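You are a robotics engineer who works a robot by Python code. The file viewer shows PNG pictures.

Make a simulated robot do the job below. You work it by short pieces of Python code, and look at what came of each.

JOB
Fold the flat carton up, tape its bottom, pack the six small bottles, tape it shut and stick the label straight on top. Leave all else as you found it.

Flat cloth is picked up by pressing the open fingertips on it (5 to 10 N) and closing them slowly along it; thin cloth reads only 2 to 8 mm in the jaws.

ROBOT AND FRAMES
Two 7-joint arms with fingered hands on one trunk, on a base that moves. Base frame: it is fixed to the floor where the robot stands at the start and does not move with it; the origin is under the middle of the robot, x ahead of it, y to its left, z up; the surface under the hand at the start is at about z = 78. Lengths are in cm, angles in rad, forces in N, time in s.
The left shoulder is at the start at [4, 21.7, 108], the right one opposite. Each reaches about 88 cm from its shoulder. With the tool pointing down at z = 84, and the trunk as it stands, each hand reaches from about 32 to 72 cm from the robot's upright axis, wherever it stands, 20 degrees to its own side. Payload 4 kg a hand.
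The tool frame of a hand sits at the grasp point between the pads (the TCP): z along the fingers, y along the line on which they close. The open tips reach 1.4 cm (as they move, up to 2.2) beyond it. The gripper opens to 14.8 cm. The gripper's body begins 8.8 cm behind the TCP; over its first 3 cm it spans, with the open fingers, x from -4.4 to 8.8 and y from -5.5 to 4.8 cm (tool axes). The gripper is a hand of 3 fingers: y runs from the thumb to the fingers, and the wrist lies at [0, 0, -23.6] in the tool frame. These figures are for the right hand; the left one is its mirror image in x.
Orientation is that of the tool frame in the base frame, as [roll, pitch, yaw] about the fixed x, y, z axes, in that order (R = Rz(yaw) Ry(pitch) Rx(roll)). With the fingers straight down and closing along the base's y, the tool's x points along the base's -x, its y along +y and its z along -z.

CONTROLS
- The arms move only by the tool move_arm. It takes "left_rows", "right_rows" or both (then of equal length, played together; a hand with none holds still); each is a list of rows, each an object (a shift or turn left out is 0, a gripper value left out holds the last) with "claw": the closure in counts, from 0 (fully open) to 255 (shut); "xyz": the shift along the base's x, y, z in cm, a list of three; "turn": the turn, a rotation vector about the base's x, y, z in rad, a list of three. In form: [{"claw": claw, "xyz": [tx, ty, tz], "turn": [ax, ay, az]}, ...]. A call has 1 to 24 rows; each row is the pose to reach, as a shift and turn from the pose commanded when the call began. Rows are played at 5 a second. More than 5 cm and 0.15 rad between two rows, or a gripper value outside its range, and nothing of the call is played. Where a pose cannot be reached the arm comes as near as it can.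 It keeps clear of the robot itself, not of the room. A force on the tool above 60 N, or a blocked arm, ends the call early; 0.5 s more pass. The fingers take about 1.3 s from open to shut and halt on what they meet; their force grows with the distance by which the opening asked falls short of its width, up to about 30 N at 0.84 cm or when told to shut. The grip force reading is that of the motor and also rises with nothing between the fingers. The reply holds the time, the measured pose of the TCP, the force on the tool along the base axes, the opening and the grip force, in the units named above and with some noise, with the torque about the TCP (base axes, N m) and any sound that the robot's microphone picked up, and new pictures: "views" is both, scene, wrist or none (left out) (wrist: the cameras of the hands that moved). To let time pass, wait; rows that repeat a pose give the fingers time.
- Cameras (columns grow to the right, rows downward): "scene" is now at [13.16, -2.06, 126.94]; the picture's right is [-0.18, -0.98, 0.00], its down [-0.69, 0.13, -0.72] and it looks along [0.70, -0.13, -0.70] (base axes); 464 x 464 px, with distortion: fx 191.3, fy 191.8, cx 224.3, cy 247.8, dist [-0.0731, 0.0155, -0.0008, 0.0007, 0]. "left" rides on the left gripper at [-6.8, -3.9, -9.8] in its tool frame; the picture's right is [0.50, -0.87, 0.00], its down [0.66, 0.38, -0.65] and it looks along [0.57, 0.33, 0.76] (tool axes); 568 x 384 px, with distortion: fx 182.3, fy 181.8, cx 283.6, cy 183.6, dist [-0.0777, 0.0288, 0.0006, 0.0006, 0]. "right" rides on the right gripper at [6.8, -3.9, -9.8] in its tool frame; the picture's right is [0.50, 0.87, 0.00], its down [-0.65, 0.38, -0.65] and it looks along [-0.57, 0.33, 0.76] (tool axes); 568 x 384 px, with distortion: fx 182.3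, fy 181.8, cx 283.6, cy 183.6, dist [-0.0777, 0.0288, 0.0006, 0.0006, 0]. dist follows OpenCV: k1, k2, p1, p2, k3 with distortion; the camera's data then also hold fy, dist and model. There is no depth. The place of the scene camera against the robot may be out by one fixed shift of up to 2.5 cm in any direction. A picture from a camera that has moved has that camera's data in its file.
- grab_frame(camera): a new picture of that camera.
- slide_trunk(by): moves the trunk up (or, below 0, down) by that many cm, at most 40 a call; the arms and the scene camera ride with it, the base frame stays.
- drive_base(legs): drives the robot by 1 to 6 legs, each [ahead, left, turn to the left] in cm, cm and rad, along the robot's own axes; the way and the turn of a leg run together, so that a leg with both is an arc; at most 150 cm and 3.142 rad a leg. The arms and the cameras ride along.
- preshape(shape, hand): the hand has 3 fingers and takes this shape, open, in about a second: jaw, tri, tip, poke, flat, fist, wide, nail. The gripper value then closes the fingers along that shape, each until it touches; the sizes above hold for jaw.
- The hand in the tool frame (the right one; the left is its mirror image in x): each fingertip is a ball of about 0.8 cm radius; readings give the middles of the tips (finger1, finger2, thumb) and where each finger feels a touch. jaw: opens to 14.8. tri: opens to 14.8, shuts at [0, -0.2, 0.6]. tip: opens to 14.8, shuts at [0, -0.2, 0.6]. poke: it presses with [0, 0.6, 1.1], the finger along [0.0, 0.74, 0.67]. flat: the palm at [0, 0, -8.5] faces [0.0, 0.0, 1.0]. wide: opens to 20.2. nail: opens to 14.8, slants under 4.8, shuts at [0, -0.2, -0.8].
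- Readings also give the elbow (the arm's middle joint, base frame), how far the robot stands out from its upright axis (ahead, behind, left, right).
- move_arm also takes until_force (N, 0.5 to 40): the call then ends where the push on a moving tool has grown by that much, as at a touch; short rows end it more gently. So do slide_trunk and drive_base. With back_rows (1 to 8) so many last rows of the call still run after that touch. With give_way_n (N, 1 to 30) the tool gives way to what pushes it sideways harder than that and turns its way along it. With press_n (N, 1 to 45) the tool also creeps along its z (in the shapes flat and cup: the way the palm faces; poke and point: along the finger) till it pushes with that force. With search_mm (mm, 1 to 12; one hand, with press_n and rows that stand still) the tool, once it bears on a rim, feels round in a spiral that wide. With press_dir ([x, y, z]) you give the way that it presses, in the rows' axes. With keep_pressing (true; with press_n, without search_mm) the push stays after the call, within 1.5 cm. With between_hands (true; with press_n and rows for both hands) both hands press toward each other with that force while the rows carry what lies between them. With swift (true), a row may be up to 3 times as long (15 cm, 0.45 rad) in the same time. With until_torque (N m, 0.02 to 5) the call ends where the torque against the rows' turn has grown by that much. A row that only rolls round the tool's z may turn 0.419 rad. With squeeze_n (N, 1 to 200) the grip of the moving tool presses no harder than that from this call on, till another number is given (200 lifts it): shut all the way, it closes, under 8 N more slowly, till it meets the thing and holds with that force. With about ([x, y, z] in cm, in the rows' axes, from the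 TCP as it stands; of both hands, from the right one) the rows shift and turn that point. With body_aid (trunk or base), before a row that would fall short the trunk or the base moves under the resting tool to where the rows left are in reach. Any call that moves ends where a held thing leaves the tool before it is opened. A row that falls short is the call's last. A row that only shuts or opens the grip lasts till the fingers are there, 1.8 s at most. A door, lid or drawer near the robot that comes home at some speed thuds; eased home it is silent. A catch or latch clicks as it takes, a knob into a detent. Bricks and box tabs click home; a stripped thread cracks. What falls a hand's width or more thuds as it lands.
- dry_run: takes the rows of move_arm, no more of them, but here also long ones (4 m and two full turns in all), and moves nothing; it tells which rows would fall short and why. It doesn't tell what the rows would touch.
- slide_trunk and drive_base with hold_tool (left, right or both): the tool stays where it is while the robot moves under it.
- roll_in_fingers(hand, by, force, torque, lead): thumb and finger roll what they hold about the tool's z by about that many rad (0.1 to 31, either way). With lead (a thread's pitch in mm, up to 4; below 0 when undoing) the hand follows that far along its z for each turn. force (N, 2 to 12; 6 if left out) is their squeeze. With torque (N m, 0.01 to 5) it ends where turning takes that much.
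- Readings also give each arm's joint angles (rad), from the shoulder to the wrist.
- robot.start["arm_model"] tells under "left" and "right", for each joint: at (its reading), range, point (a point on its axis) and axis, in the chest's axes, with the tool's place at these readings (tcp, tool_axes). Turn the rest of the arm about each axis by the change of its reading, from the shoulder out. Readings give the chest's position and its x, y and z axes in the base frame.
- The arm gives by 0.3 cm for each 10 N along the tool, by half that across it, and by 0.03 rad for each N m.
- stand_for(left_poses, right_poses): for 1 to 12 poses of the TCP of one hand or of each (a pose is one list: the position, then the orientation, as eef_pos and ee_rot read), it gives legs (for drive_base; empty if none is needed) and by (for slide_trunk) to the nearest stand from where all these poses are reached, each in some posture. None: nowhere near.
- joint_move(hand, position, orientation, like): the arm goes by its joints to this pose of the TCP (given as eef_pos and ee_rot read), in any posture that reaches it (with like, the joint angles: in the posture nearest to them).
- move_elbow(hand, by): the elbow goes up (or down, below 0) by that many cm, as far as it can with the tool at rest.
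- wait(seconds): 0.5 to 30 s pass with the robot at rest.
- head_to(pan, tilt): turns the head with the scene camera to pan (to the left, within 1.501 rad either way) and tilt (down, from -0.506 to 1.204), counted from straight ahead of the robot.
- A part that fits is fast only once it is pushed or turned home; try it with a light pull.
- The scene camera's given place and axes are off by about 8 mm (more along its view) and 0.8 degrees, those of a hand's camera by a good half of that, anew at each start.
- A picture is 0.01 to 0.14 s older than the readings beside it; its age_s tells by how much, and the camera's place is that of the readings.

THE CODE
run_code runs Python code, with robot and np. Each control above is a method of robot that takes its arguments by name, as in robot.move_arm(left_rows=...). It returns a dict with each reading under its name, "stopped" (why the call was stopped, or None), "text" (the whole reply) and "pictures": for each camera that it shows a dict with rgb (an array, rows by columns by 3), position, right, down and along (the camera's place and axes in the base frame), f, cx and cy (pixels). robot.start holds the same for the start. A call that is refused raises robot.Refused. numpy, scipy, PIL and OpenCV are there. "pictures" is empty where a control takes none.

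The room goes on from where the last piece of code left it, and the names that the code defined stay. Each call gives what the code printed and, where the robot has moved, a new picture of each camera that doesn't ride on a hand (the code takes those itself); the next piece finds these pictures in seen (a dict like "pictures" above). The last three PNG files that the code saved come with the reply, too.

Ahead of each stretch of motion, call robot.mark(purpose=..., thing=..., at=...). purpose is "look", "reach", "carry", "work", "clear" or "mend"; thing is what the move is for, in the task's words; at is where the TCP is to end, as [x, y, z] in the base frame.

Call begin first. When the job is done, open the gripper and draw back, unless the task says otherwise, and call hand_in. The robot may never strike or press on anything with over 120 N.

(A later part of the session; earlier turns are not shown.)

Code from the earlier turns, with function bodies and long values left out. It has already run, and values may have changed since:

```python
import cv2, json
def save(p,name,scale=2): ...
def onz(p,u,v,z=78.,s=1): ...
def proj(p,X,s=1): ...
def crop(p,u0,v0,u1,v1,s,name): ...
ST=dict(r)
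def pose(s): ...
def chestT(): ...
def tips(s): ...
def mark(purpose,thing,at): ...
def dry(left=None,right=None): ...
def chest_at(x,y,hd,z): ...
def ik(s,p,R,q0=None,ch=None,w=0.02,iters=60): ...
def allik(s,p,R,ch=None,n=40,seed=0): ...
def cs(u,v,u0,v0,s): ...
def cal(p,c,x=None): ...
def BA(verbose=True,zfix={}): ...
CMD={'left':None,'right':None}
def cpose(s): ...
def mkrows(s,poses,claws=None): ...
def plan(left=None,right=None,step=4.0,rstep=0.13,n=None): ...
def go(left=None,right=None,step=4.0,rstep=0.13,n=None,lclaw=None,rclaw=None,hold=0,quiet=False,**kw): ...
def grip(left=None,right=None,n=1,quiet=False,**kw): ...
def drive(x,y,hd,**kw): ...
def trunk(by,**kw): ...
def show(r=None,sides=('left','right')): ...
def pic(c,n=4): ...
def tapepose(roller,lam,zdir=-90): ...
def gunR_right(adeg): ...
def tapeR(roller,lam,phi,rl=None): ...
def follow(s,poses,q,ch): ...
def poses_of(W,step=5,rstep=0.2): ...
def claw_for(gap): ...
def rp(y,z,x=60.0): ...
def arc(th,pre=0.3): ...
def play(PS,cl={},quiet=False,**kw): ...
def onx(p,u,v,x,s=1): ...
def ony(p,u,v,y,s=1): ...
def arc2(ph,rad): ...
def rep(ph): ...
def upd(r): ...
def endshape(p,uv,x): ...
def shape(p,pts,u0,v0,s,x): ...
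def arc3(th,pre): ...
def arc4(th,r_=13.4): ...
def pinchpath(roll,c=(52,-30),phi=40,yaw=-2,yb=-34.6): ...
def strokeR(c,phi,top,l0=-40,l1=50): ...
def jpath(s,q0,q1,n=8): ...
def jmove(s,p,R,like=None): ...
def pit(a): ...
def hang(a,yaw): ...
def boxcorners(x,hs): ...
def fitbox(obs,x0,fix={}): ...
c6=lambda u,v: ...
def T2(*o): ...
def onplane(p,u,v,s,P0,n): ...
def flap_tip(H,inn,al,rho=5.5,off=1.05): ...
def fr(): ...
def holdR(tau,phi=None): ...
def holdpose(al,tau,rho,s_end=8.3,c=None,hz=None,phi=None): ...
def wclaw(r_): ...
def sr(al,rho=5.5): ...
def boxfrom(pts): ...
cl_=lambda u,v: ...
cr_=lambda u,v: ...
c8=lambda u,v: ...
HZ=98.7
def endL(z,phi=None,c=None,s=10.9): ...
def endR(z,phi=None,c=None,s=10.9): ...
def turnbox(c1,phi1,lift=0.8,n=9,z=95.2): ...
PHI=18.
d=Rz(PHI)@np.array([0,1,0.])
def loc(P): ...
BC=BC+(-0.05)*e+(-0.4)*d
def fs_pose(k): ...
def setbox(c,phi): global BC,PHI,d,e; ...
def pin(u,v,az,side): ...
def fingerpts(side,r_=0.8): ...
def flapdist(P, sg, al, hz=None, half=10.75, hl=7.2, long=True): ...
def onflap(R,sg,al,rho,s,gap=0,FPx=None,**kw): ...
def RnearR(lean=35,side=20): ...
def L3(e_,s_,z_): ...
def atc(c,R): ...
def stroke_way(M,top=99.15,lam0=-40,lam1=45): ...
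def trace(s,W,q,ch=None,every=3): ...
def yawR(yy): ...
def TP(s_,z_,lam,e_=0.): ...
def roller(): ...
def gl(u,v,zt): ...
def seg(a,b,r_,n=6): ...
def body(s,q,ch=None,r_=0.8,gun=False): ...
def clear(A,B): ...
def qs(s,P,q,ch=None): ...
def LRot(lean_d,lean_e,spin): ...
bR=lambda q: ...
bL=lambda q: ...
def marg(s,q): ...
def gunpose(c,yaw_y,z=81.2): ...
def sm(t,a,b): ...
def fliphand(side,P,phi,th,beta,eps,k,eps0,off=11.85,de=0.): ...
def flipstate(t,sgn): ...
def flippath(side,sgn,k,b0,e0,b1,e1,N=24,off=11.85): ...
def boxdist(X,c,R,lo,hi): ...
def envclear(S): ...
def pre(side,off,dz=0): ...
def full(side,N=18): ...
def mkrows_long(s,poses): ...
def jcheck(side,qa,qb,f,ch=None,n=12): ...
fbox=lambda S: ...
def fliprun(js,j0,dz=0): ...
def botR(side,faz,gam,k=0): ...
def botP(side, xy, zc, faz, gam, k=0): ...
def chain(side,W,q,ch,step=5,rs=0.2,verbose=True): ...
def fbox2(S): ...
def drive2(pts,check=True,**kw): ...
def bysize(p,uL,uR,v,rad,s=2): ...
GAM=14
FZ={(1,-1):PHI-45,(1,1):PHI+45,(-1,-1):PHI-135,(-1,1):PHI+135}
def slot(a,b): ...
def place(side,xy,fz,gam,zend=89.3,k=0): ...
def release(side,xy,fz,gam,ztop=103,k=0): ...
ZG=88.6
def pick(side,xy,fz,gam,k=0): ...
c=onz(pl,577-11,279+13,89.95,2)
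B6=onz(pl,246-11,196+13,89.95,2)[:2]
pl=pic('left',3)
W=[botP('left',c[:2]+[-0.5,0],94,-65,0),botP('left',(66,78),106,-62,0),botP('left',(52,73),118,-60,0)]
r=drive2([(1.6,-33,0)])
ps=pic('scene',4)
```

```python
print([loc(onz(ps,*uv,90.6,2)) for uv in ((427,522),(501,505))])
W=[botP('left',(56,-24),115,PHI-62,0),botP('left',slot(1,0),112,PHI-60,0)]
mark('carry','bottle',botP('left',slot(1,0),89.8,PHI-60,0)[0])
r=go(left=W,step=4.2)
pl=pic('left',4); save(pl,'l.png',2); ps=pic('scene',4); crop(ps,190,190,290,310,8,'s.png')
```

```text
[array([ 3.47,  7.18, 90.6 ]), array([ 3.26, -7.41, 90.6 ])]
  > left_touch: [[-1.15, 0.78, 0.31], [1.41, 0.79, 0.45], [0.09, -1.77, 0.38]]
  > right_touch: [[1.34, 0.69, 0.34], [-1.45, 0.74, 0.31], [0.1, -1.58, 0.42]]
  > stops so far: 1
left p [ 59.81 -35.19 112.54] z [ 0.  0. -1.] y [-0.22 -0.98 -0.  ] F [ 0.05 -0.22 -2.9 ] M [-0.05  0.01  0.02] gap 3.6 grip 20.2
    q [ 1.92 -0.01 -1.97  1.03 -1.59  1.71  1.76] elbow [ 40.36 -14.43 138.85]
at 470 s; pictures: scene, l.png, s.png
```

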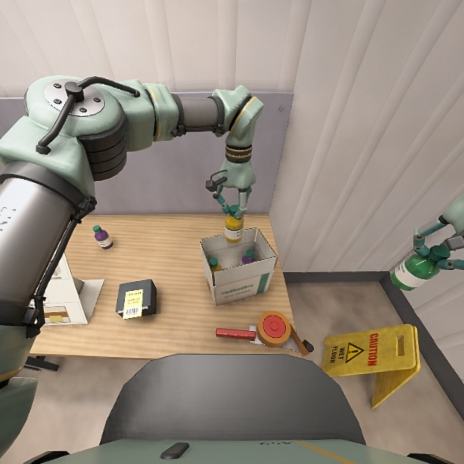

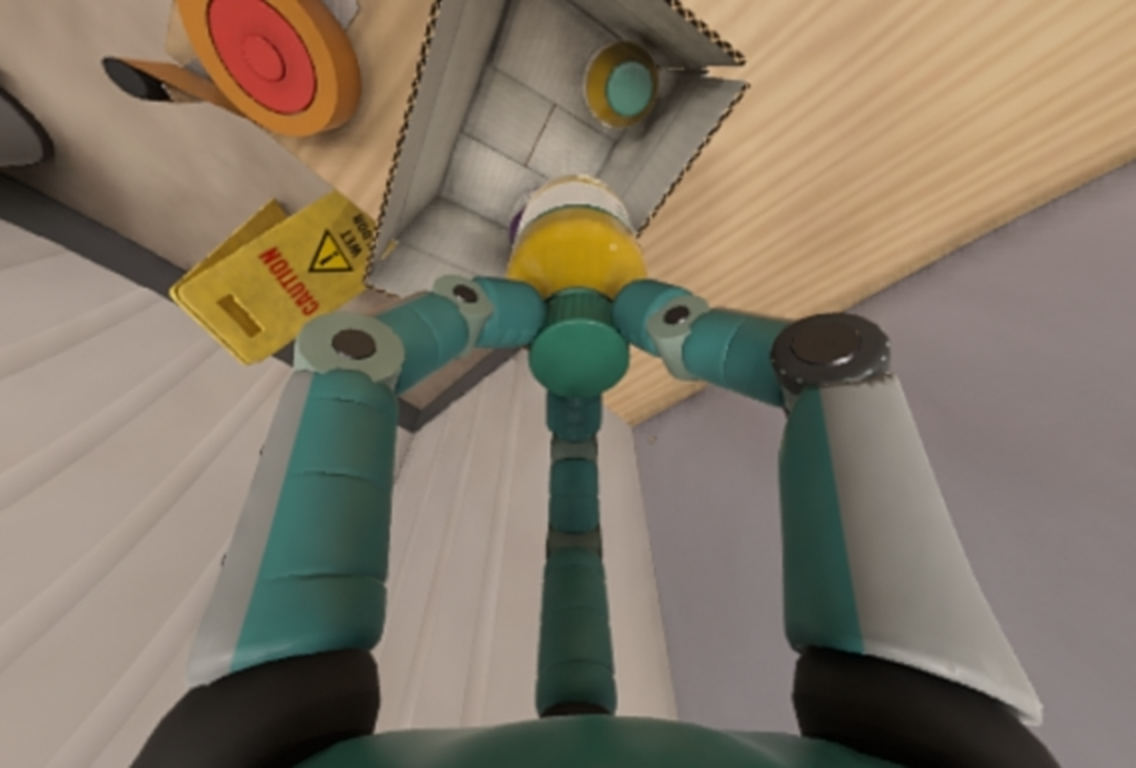

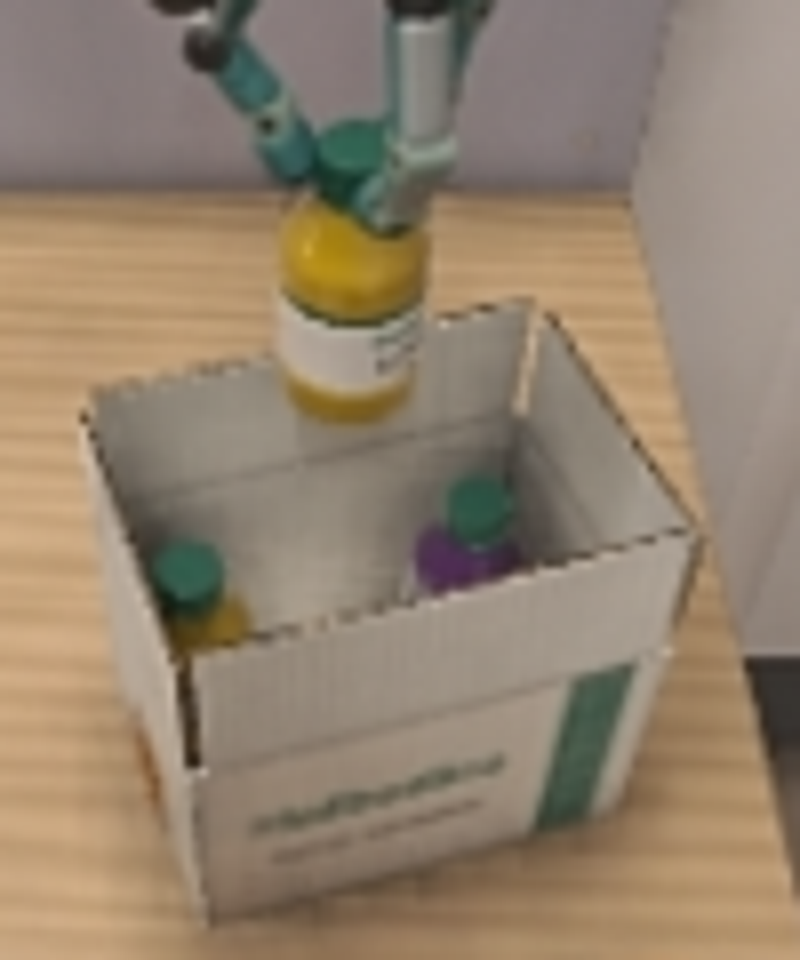

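```python
for o in ((0,0),(-11,13)):
    print(o,'cap',loc(onz(pl,630+o[0],89+o[1],90.7,2)),'far flap',loc(onz(pl,748+o[0],86+o[1],99.2,2)),loc(onz(pl,640+o[0],232+o[1],99.2,2)),'near flap',loc(onz(pl,437+o[0],3+o[1],99.2,2)),loc(onz(pl,367+o[0],285+o[1],99.2,2)),'gun',onz(pl,263+o[0],58+o[1],83.4,2))
CMD['left']=None
r=place('left',slot(1,0)-0.15*d[:2],PHI-60,0,zend=89.3)
pl=pic('left',3); save(pl,'l.png',2)
```

```text
(0, 0) cap [ 3.74  7.73 90.7 ] far flap [ 7.52 10.66 99.2 ] [ 7.45  1.82 99.2 ] near flap [-6.86  5.68 99.2 ] [ -6.74 -10.65  99.2 ] gun [ 36.87 -48.43  83.4 ]
(-11, 13) cap [ 3.52  6.72 90.7 ] far flap [ 7.45  9.99 99.2 ] [ 7.36  0.78 99.2 ] near flap [-7.17  5.01 99.2 ] [ -7.25 -12.14  99.2 ] gun [ 36.53 -50.01  83.4 ]
before [ 0.9  0.4 -3.4]
STOPPED: stopped in row 6 (left hand): the force on the tool changed by as much as was asked; the commanded pose now lies on the row's line, as far along as the tool got
  > left_touch: [[-1.17, 0.78, 0.23], [1.42, 0.88, 0.35], [0.04, -1.57, 0.38]]
  > right_touch: [[1.42, 0.69, 0.36], [-1.36, 0.85, 0.28], [0.1, -1.47, 0.37]]
  > stops so far: 1
  > stopped in row 6 (left hand): the force on the tool changed by as much as was asked; the commanded pose now lies on the row's line, as far along as the tool got
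left p [ 60.06 -35.7   90.24] z [ 0.01 -0.   -1.  ] y [-0.21 -0.98  0.  ] F [-0.09 -0.39  0.  ] M [ 0.05 -0.13  0.03] gap 3.6 grip 19.6
    q [ 1.52 -0.05 -2.04  0.95 -1.72  1.37  1.93] elbow [ 42.2  -15.76 124.67]
tips at [ 3.31 -0.28 89.64]
at 474 s; pictures: scene, l.png
```

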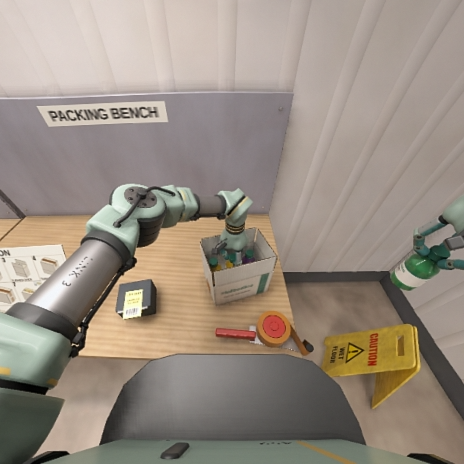

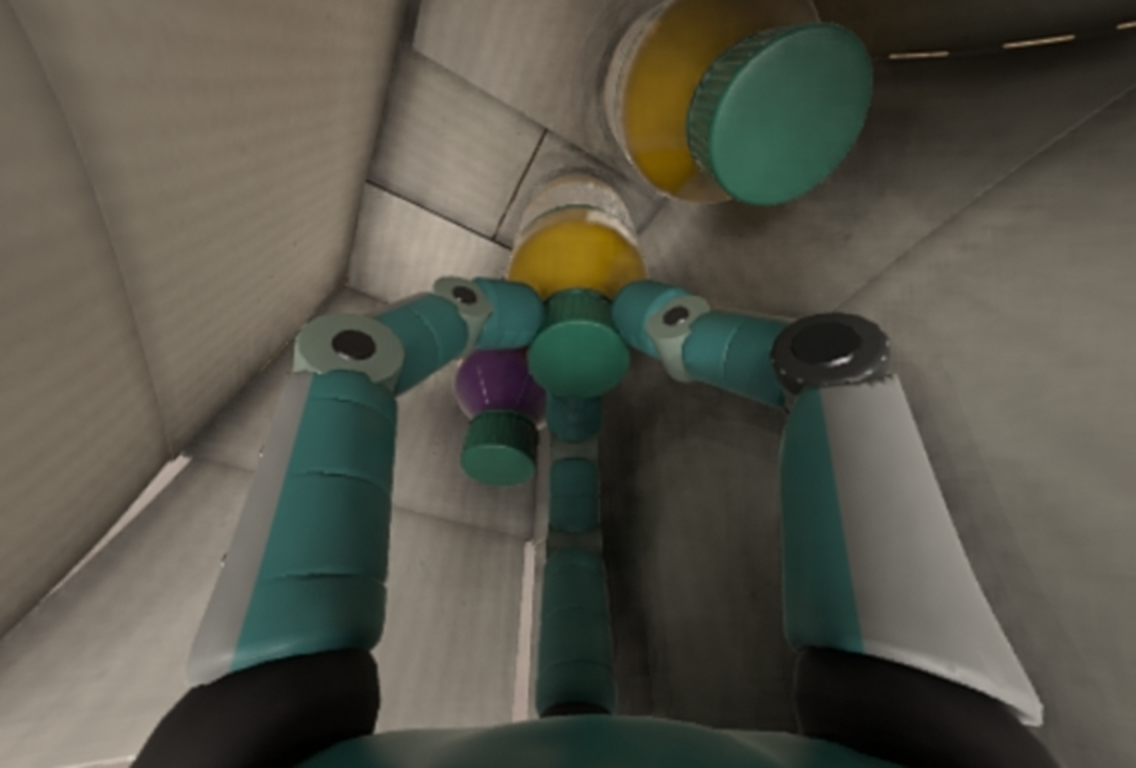

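```python
import inspect
print(FZ, GAM, ZG, BC, PHI, HZ)
print(pose('left'),pose('right'))
```

```text
{(1, -1): -27.6, (1, 1): 62.4, (-1, -1): -117.6, (-1, 1): 152.4} 14 88.6 [ 56.82 -36.42   0.  ] 17.4 98.7
(array([ 60.06, -35.7 ,  90.24]), array([[ 0.98, -0.21,  0.01],
       [-0.21, -0.98, -0.  ],
       [ 0.01,  0.  , -1.  ]])) (array([ 38.57, -75.64, 118.63]), array([[ 0.02,  0.99,  0.12],
       [ 0.98,  0.  , -0.21],
       [-0.21,  0.12, -0.97]]))
at 474 s; pictures: none, as the robot has not moved
```

```python
gR=botP('right',slot(-1,-1),112,FZ[(-1,-1)],GAM)
RLn=pose('left')[1]
mark('clear','small bottle',[48,-8,114])
Wup=release('left',slot(1,0),PHI-60,0)
r=go(left=Wup,step=2.6)
print(gR[0], ST['left_fingertips'])
print(dry(left=[(np.array([56,-28,110.]),RLn),(np.array([48,-6,114.]),RLn)],right=[gR]))
```

```text
  > right_touch: [[1.38, 0.66, 0.3], [-1.43, 0.77, 0.19], [0.1, -1.61, 0.36]]
  > stops so far: 1
left p [ 60.03 -35.55 103.1 ] z [ 0. -0. -1.] y [-0.21 -0.98  0.  ] F [-0.1   0.02  0.1 ] M [-0.02 -0.03  0.04] gap 4.14 grip 0.1
    q [ 1.76 -0.   -1.99  1.06 -1.65  1.55  1.88] elbow [ 41.86 -14.61 132.72]
[ 55.77 -43.61 112.58] [[-2.5, 1.47, 0.67], [2.38, 1.33, 0.55], [-0.02, -2.8, 0.56]]
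every row is in reach
left fingertips at the last pose, as now bent (base frame): [[45.6, 3.1, 113.5], [50.4, 3.1, 113.5], [48.0, 7.3, 113.4]]
right fingertips at the last pose, as now bent (base frame): [[65.7, -30.2, 112.0], [63.2, -32.7, 112.8], [62.3, -29.3, 111.9]]
{'stopped': None, 'text': 'every row is in reach\nleft fingertips at the last pose, as now bent (base frame): [[45.6, 3.1, 113.5], [50.4, 3.1, 113.5], [48.0, 7.3, 113.4]]\nright fingertips at the last pose, as now bent (base frame): [[65.7, -30.2, 112.0], [63.2, -32.7, 112.8], [62.3, -29.3, 111.9]]', 'every row is in reach': '', 'left fingertips at the last pose, as now bent (base frame)': [[45.6, 3.1, 113.5], [50.4, 3.1, 113.5], [48.0, 7.3, 113.4]], 'right fingertips at the last pose, as now bent (base frame)': [[65.7, -30.2, 112.0], [63.2, -32.7, 112.8], [62.3, -29.3, 111.9]], 'pictures': {}}
at 478 s; pictures: scene
```

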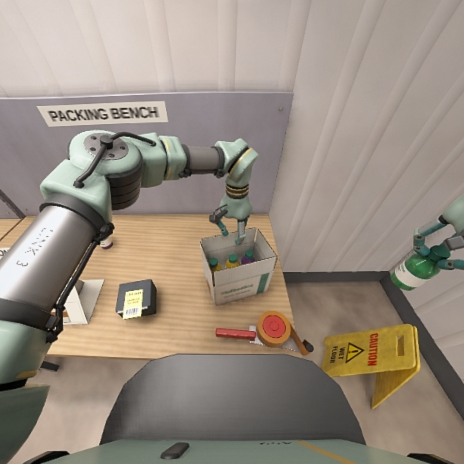

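```python
mark('carry','small bottle',botP('right',slot(-1,-1),89.3,FZ[(-1,-1)],GAM)[0])
r=go(left=[(np.array([56,-26,110.]),RLn),(np.array([48,-6,114.]),RLn)],right=[gR],step=3.5)
p=pic('right',2) if False else None
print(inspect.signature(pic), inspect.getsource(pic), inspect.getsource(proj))
```

```text
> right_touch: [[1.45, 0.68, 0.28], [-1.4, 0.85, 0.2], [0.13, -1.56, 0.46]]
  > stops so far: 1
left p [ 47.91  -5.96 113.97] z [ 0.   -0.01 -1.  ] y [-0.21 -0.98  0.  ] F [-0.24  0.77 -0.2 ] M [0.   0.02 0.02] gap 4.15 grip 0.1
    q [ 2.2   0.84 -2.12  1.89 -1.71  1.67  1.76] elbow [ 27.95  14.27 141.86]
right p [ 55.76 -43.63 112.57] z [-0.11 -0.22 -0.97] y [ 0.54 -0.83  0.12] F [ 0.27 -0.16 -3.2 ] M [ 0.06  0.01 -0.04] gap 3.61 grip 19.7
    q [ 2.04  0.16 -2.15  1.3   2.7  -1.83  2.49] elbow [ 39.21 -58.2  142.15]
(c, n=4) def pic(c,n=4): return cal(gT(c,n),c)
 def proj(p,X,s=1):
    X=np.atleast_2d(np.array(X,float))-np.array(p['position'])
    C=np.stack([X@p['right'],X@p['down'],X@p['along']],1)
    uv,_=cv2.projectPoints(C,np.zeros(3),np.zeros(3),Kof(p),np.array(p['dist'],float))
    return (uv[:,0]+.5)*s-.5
at 482 s; pictures: scene
```

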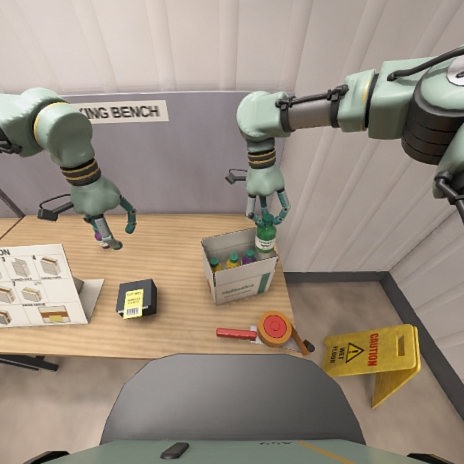

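```python
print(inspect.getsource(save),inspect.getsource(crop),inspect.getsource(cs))
pS=pic('scene'); pR=pic('right'); pL=pic('left')
def ov(p,pts,s,name,box=None,col=(255,0,0)):
    im=cv2.resize(np.array(p['rgb']).astype(np.uint8),None,fx=s,fy=s,interpolation=cv2.INTER_CUBIC).copy()
    for u,v in proj(p,np.array(pts),s): cv2.circle(im,(int(round(u)),int(round(v))),2,col,-1)
    if box: im=im[box[1]*s:box[3]*s,box[0]*s:box[2]*s]
    from PIL import Image
    Image.fromarray(im).save(name)
def boxpts(z):
    return [L3(a*7.35,b*10.85+0.045*a*7.35,z) for a in (-1,1) for b in (-1,1)]
pts=boxpts(99.2)+boxpts(78.05)+[np.r_[slot(a,b),90.7] for a in(-1,1) for b in (-1,0,1)]
ov(pS,pts,6,'a.png',(185,205,300,320)); ov(pR,pts,2,'b.png'); ov(pL,pts,2,'c.png')
```

```text
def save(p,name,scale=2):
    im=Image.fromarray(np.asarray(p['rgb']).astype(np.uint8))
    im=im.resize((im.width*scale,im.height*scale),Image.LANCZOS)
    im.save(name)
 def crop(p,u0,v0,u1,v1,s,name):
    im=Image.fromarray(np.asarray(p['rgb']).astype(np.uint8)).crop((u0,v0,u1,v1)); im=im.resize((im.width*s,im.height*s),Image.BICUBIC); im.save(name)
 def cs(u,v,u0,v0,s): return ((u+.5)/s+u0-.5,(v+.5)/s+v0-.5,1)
at 482 s; pictures: a.png, b.png, c.png
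```

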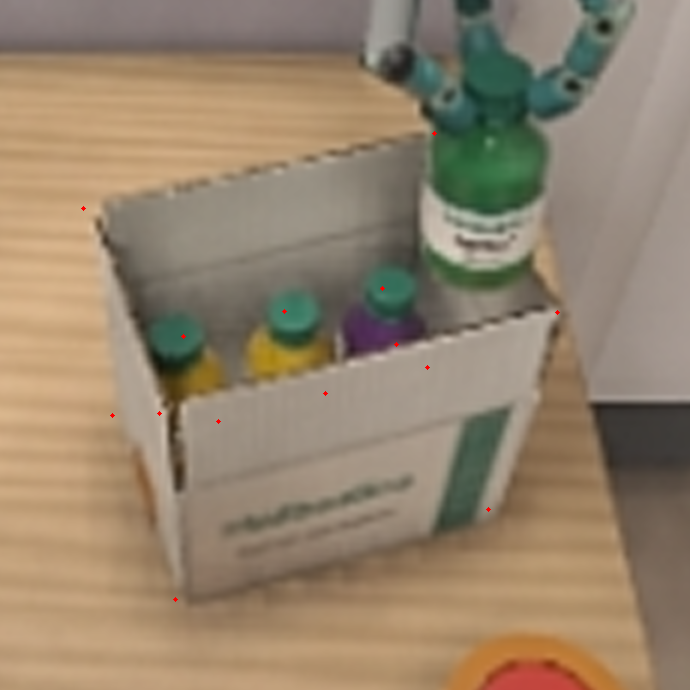

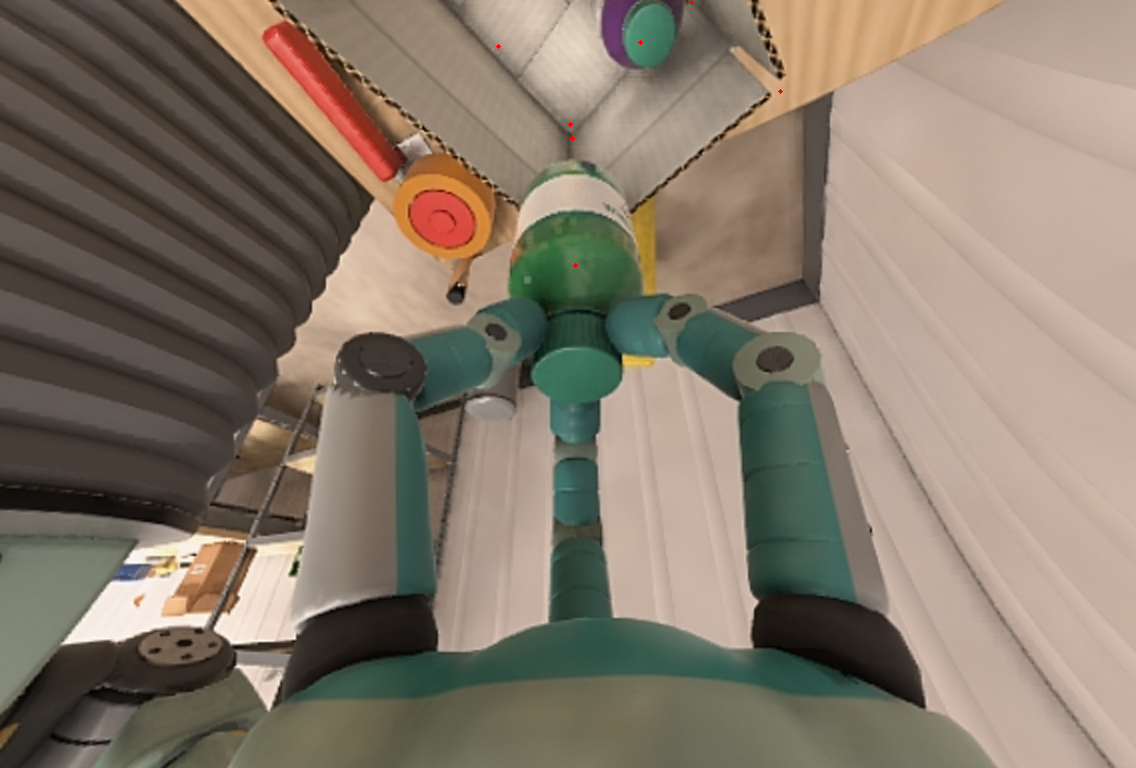

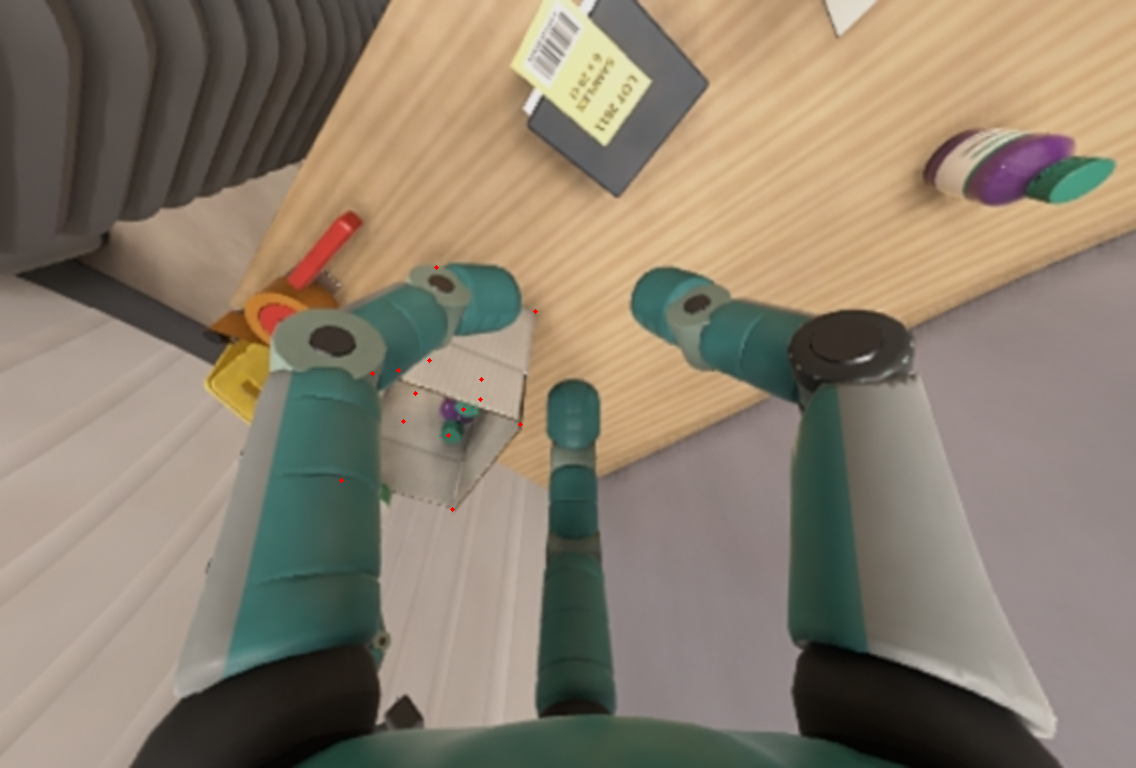

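```python
CMD['right']=None
r=place('right',slot(-1,-1),FZ[(-1,-1)],GAM)
pR=pic('right'); save(pR,'b.png')
```

```text
before [-0.8  0.6 -3.1]
STOPPED: stopped in row 6 (right hand): the force on the tool changed by as much as was asked; the commanded pose now lies on the row's line, as far along as the tool got
  > right_touch: [[1.27, 0.69, 0.3], [-1.45, 0.74, 0.3], [-0.02, -1.56, 0.46]]
  > stops so far: 1
  > stopped in row 6 (right hand): the force on the tool changed by as much as was asked; the commanded pose now lies on the row's line, as far along as the tool got
right p [ 55.74 -43.64  90.17] z [-0.11 -0.21 -0.97] y [ 0.54 -0.83  0.12] F [-0.28 -0.35 -1.4 ] M [0.   0.01 0.02] gap 3.64 grip 19.6
    q [ 1.62  0.13 -2.2   1.23  2.26 -1.48  2.44] elbow [ 42.15 -57.05 127.39]
tips at [-3.29 -6.67 89.59]
at 486 s; pictures: scene, b.png
```

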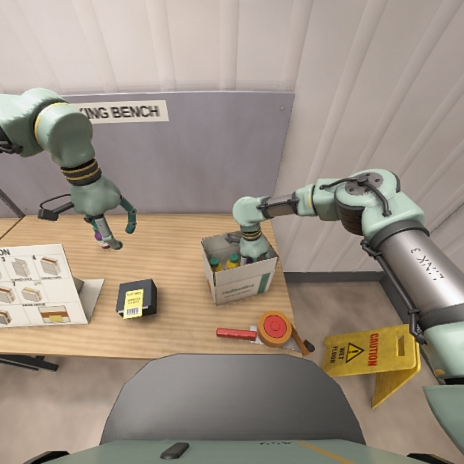

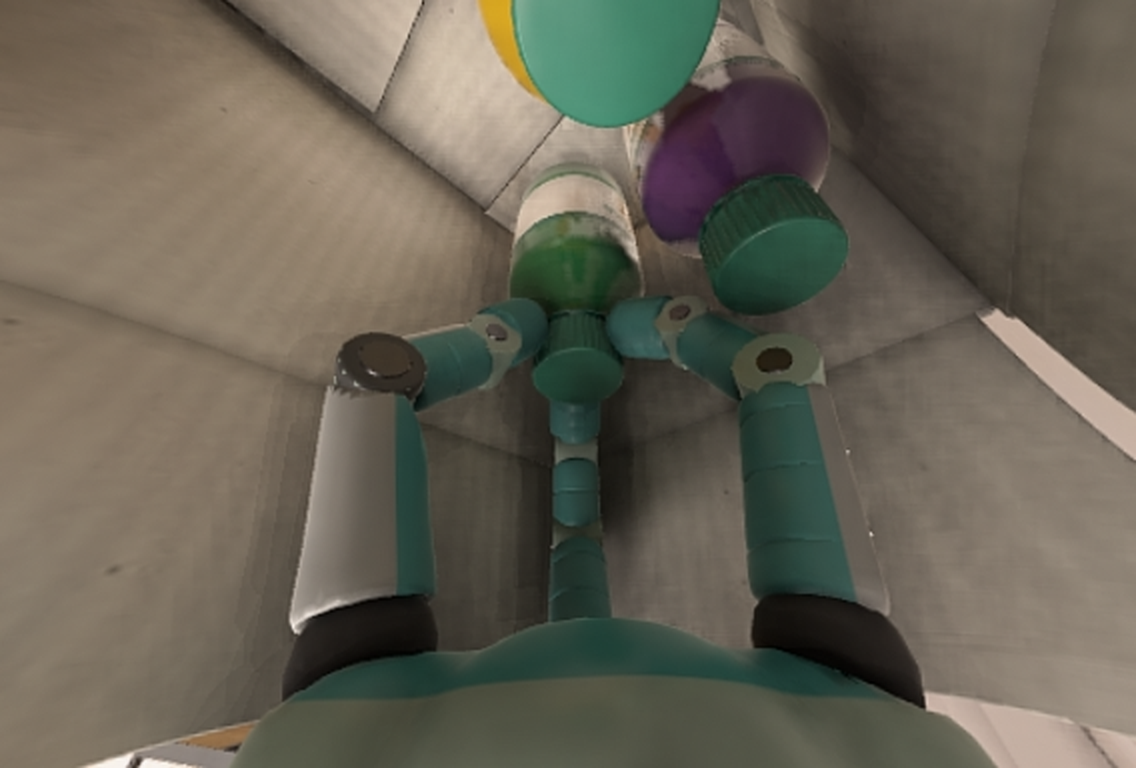

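```python
print(chestT())
```

```text
(array([  2.49, -33.02, 127.3 ]), array([[ 1.  ,  0.  ,  0.01],
       [-0.  ,  1.  ,  0.  ],
       [-0.01, -0.  ,  1.  ]]))
at 486 s; pictures: none, as the robot has not moved
```

```python
B6=(58.2,76.15); B3=(77.15,25.1)
qR=np.array(ST['right_joint angles']); qL=np.array(ST['left_joint angles'])
card=[np.array(x,float) for x in [(53.6,18,104.4),(50,60,104.4)]]
def cardclear(S):
    X,r_=S; a,b=card; t=np.clip((X-a)@(b-a)/((b-a)@(b-a)),0,1); return (np.linalg.norm(X-(a+t[:,None]*(b-a)),axis=1)-r_).min()
for (y,hd,z) in [(50,8,127.3),(52,12,127.3),(50,8,122),(48,0,127.3),(52,16,127.3),(50,12,124)]:
    ch=chest_at(2,y,hd,z)
    print('stand',y,hd,z)
    for faz in (0,20):
        q=chain('right',[(np.array([60,y-25,118.]),botR('right',faz-30,14)),botP('right',B3,112,faz,14),botP('right',B3,94,faz,14),botP('right',B3,ZG,faz,14)],ik('right',np.array([60,y-25,118.]),botR('right',faz-30,14),qR,ch,iters=200)[0],ch,verbose=False)
        p,R=botP('right',B3,ZG,faz,14); q,ep,er,pts=ik('right',p,R,q,ch)
        print('   R',faz,q.round(2),round(ep,1),'card',round(cardclear(body('right',q,ch)),1))
    p,R=botP('left',B6,ZG,-65,0); q,ep,er,pts=ik('left',p,R,qL,ch,iters=200)
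    print('   L',q.round(2),round(ep,1),'card',round(cardclear(body('left',q,ch,3.8)),1))
```

```text
stand 50 8 127.3
   R 0 [ 1.32  0.32 -1.57  0.28  1.91 -1.27 -0.59] 0.0 card 6.8
   R 20 [ 1.31  0.38 -1.51  0.35  1.95 -1.29 -0.95] 0.6 card 6.6
   L [ 1.55  0.37 -2.11  1.15 -1.69  1.27  1.19] 0.0 card 13.1
stand 52 12 127.3
   R 0 [ 1.33  0.56 -1.63  0.59  1.9  -1.24 -0.44] 0.0 card 7.2
   R 20 [ 1.31  0.54 -1.56  0.48  1.99 -1.27 -0.92] 0.0 card 7.0
   L [ 1.53  0.23 -2.09  1.05 -1.68  1.3   1.16] 0.0 card 13.1
stand 50 8 122
   R 0 [ 1.4   0.45 -1.57  0.57  1.88 -1.39 -0.37] 0.0 card 5.5
   R 20 [ 1.39  0.43 -1.48  0.47  1.93 -1.41 -0.84] 0.0 card 5.4
   L [ 1.66  0.39 -2.1   1.22 -1.68  1.34  1.19] 0.0 card 13.1
stand 48 0 127.3
   R 0 [ 1.37  0.15 -1.89  0.33  2.11 -1.17 -0.54] 1.9 card 6.6
   R 20 [ 1.33  0.16 -1.57  0.27  1.95 -1.23 -0.97] 2.1 card 6.3
   L [ 1.59  0.61 -2.15  1.32 -1.73  1.22  1.28] 0.0 card 13.1
stand 52 16 127.3
   R 0 [ 1.34  0.71 -1.7   0.76  1.9  -1.2  -0.36] 0.0 card 7.8
   R 20 [ 1.32  0.71 -1.64  0.68  2.   -1.22 -0.82] 0.0 card 7.5
   L [ 1.51  0.11 -2.08  0.92 -1.66  1.33  1.07] 0.0 card 13.1
stand 50 12 124
   R 0 [ 1.38  0.58 -1.63  0.71  1.87 -1.32 -0.31] 0.0 card 6.4
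   R 20 [ 1.36  0.59 -1.56  0.64  1.94 -1.33 -0.76] 0.0 card 6.2
   L [ 1.6   0.28 -2.09  1.09 -1.67  1.34  1.12] 0.0 card 13.1
at 486 s; pictures: none, as the robot has not moved
```

```python
mark('clear','small bottle',[55,-55,115])
Wup=release('right',slot(-1,-1),FZ[(-1,-1)],GAM)
r=go(right=Wup,step=2.6,quiet=True)
print(pose('right')[0],r['stopped'])
W=[botP('right',(56,-46),109,-100,14),botP('right',(56,-58),114,-14,14)]
r=go(right=W,rclaw=claw_for(2*3.8-1.6),rstep=0.14)
pS=pic('scene'); crop(pS,185,205,300,320,6,'a.png')
```

```text
[ 55.63 -43.52 103.01] None
  > stops so far: 1
right p [ 55.9  -57.93 114.56] z [ 0.23 -0.06 -0.97] y [0.68 0.72 0.12] F [ 0.57  0.28 -0.3 ] M [ 0.03 -0.03  0.  ] gap 5.96 grip 0.1
    q [ 1.84  0.78 -1.64  1.79  2.18 -1.92  0.82] elbow [ 32.5  -78.48 134.95]
at 493 s; pictures: scene, a.png
```

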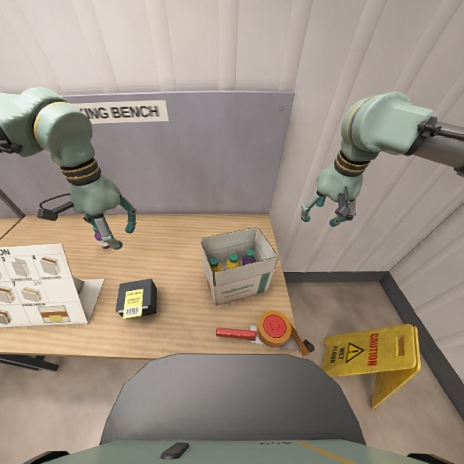

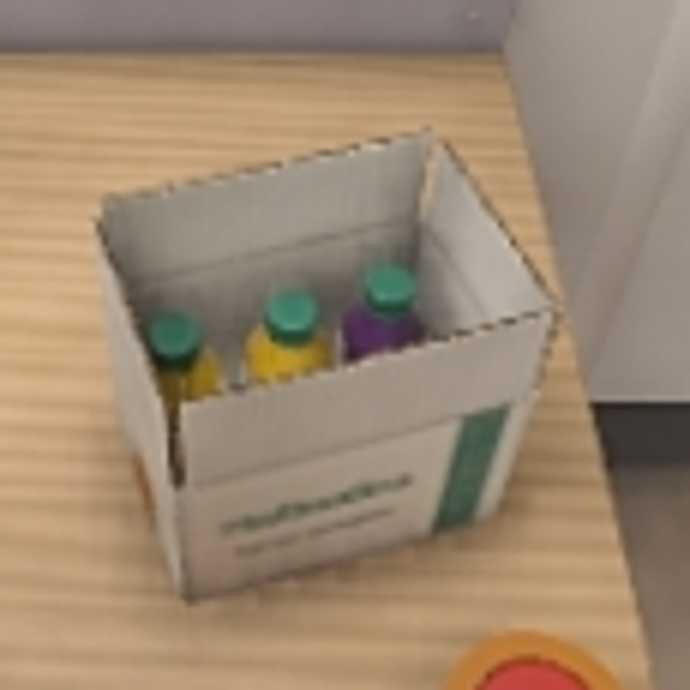

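```python
mark('reach','small bottle',[77.15,25.1,94])
r=drive2([(1.4,30,0),(1.8,52,14)])
pS=pic('scene'); save(pS,'a.png')
print(pose('left')[0],pose('right')[0])
print(proj(pS,[[*B6,89.95],[*B3,89.95]],2))
```

```text
max Tx on the way 2.3
base [ 2.3  52.68] 13.836930752409382 None
[ 40.51  89.93 114.22] [ 60.83  41.39 114.46]
[[402.35 507.6 ]
 [668.37 486.  ]]
at 499 s; pictures: scene, a.png
```

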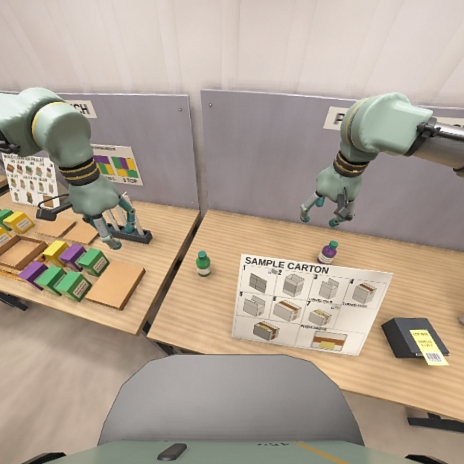

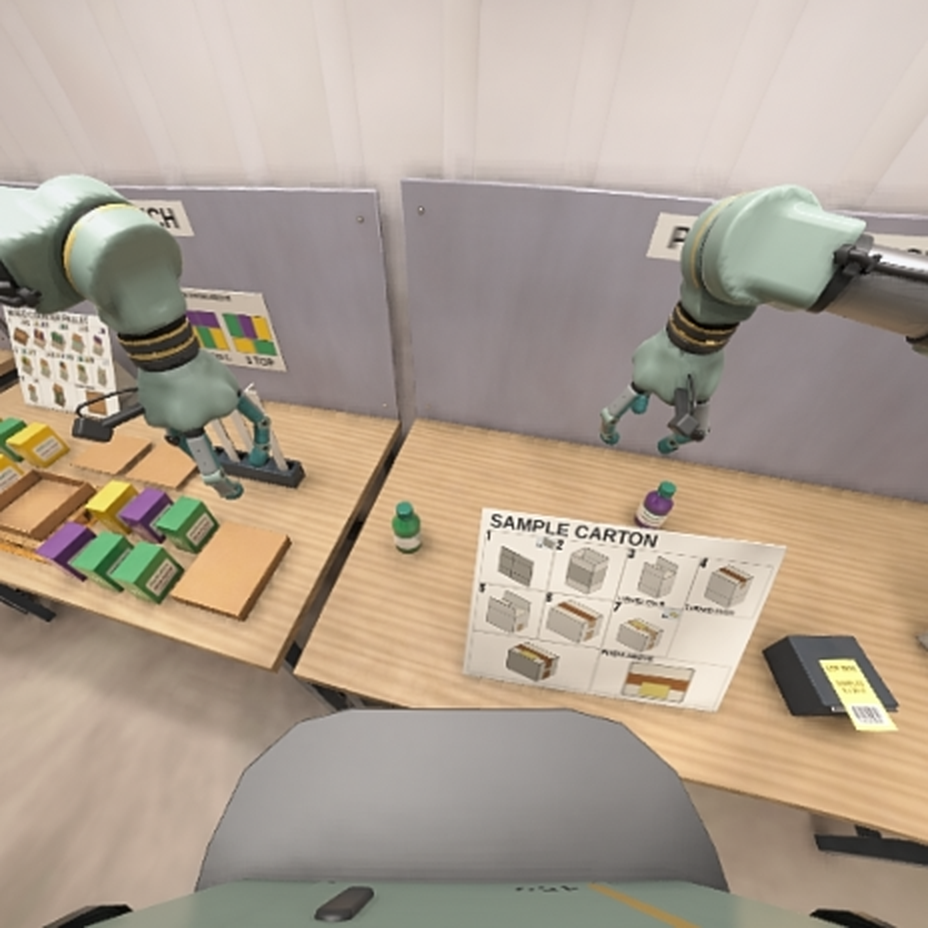

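```python
pS=pic('scene',10); crop(pS,225,245,400,365,6,'c.png')
WL=[botP('left',(56,78),106,-60,0),botP('left',B6,94,-65,0)]
WR=[botP('right',(75.5,26.5),110,0,14),botP('right',B3,94,0,14)]
dry(left=WL,right=WR)
r=go(left=WL,right=WR,lclaw=wclaw(3.8),step=3.5,hold=1)
pR=pic('right'); pL=pic('left')
ov(pR,[[*B3,89.95]],2,'a.png'); ov(pL,[[*B6,89.95]],2,'b.png')
print(proj(pR,[[*B3,89.95]],2),proj(pL,[[*B6,89.95]],2))
```

```text
every row is in reach
left fingertips at the last pose, as now bent (base frame): [[37.8, 86.5, 93.9], [42.3, 84.7, 93.9], [41.7, 89.5, 93.8]]
right fingertips at the last pose, as now bent (base frame): [[67.5, 43.9, 93.6], [73.6, 41.9, 95.0], [68.9, 37.5, 93.6]]
  > stops so far: 1
left p [58.26 76.19 94.42] z [-0.  0. -1.] y [-0.57 -0.82 -0.  ] F [-0.16 -0.27  0.  ] M [0.   0.01 0.  ] gap 6.02 grip 0.1
    q [ 1.64  0.23 -2.05  1.15 -1.7   1.39  1.18] elbow [ 34.94  88.42 128.38]
right p [77.04 25.02 94.71] z [ 0.25  0.   -0.97] y [0.48 0.87 0.12] F [-0.1   0.02  0.3 ] M [-0.   -0.01 -0.01] gap 5.96 grip 0.1
    q [ 1.34  0.75 -1.41  0.92  1.76 -1.47 -0.2 ] elbow [ 44.12  17.18 121.25]
[[571.33 279.4 ]] [[566.41 292.55]]
at 503 s; pictures: scene, c.png, a.png, b.png
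```

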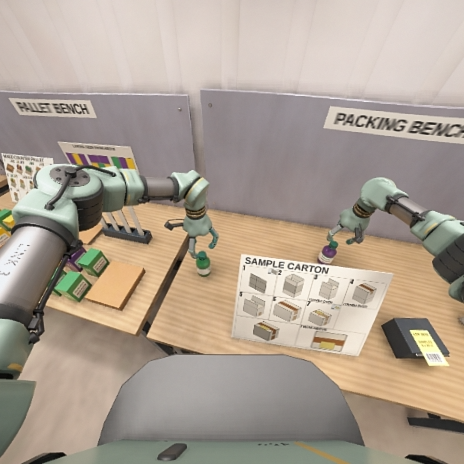

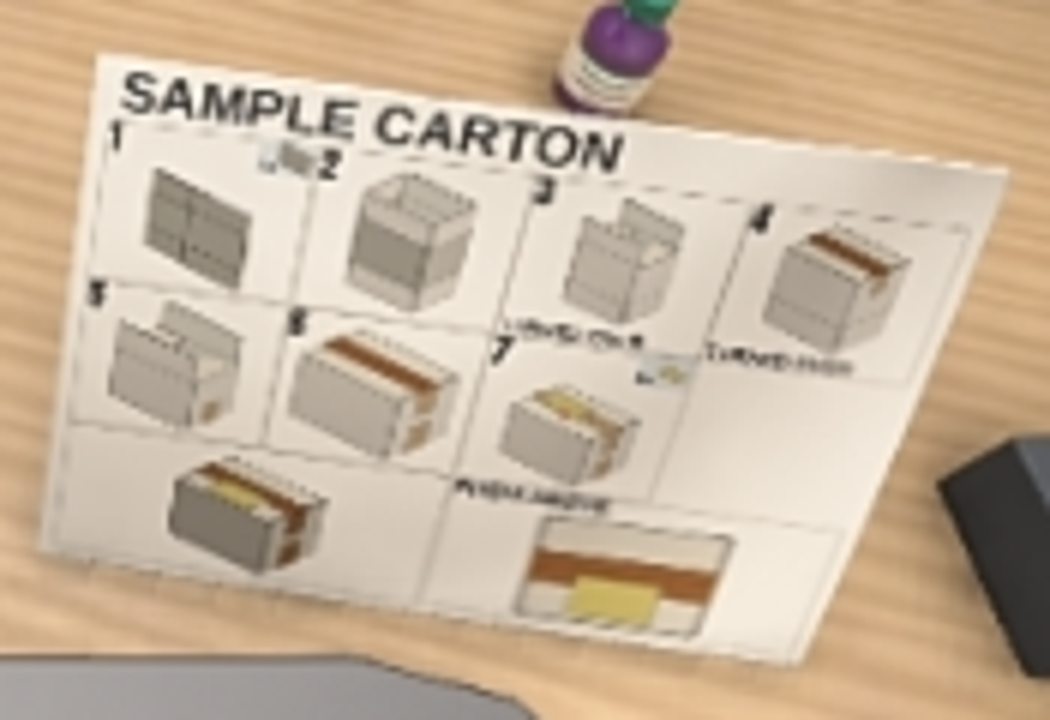

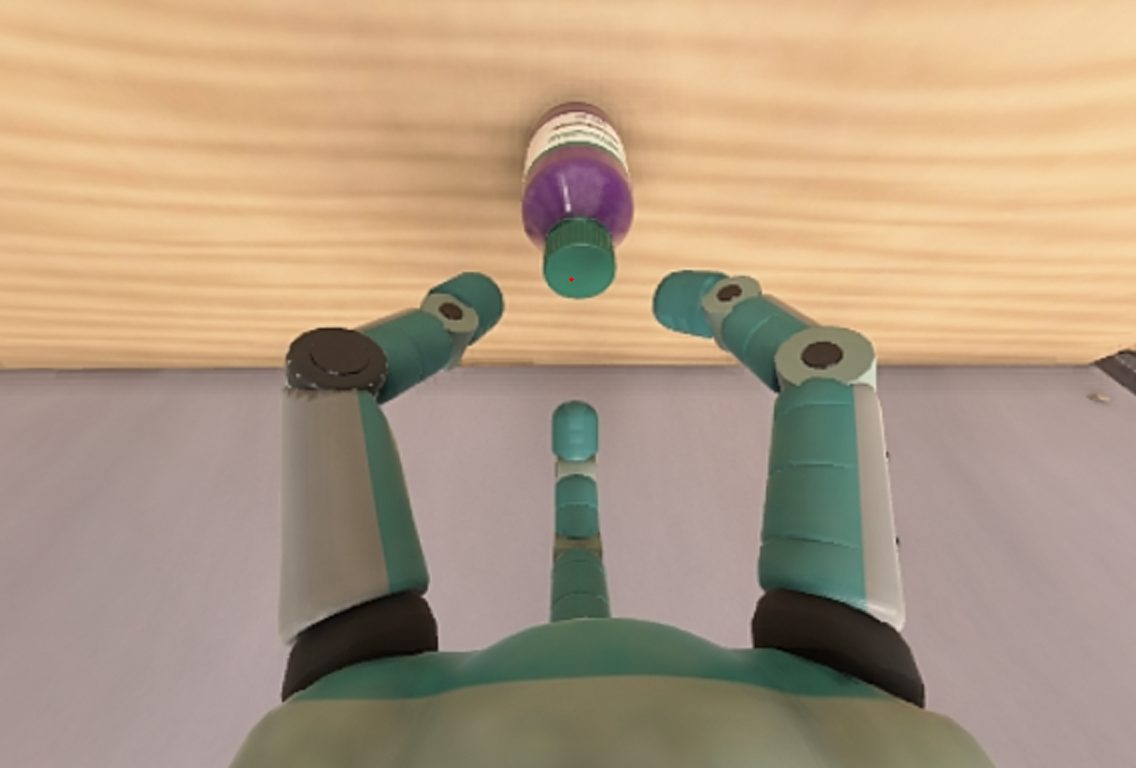

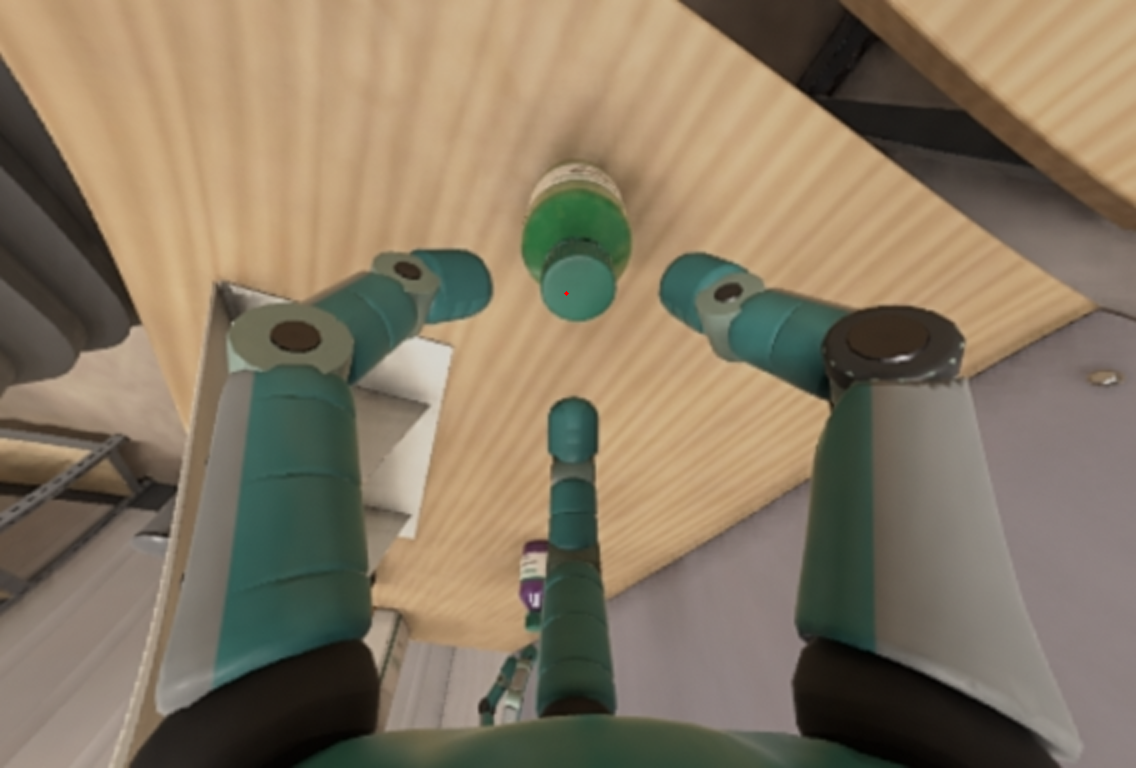

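```python
a=onz(pR,577,273,89.95,2); b=onz(pL,567,301,89.95,2); print(a,b)
B3n=a[:2]; B6n=(b[:2]+np.array(B6))/2
mark('reach','small bottle',[*B3n,89.2])
r=pick('right',B3n,0,14)
mark('reach','small bottle',[*B6n,89.5])
r=pick('left',B6n,-65,0)
pR=pic('right'); pL=pic('left'); save(pR,'a.png'); save(pL,'b.png')
```

```text
[76.8  25.34 89.95] [58.4  75.79 89.95]
err [-0.02  0.13  0.02]
  > left_mean force: [0.0, 0.15, 0.4]
  > right_mean force: [-0.31, 0.12, 0.13]
  > right_touch: [[1.39, 0.81, 0.46], [-1.45, 0.83, 0.26], [0.22, -1.56, 0.41]]
  > stops so far: 1
right p [76.7  25.22 89.18] z [ 0.24 -0.   -0.97] y [0.49 0.86 0.12] F [-0.62  0.44 -0.4 ] M [ 0.    0.05 -0.01] gap 3.67 grip 13.7
    q [ 1.25  0.71 -1.44  0.84  1.72 -1.33 -0.27] elbow [ 43.94  18.35 118.69]
[[1.87, 1.08, 0.22], [-1.78, 0.98, 0.41], [0.0, -2.05, 0.42]] [88.71 89.27 88.53]
err [ 0.08 -0.07  0.06]
  > left_mean force: [0.21, -0.71, 0.31]
  > left_touch: [[-1.11, 0.59, 0.28], [1.41, 0.74, 0.45], [0.11, -1.79, 0.38]]
  > right_mean force: [-0.26, 0.1, 0.12]
  > right_touch: [[1.35, 0.79, 0.4], [-1.33, 0.78, 0.25], [0.05, -1.63, 0.35]]
  > stops so far: 1
left p [58.22 76.01 89.52] z [-0.   -0.01 -1.  ] y [-0.57 -0.82  0.01] F [0.63 0.07 0.7 ] M [ 0.01 -0.03  0.01] gap 3.5 grip 14.1
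    q [ 1.54  0.2  -2.05  1.08 -1.72  1.32  1.19] elbow [ 35.09  88.18 125.09]
[[-1.61, 0.92, 0.33], [1.72, 1.05, 0.37], [0.03, -2.34, 0.36]] [89.2  89.16 89.14]
at 509 s; pictures: scene, a.png, b.png
```

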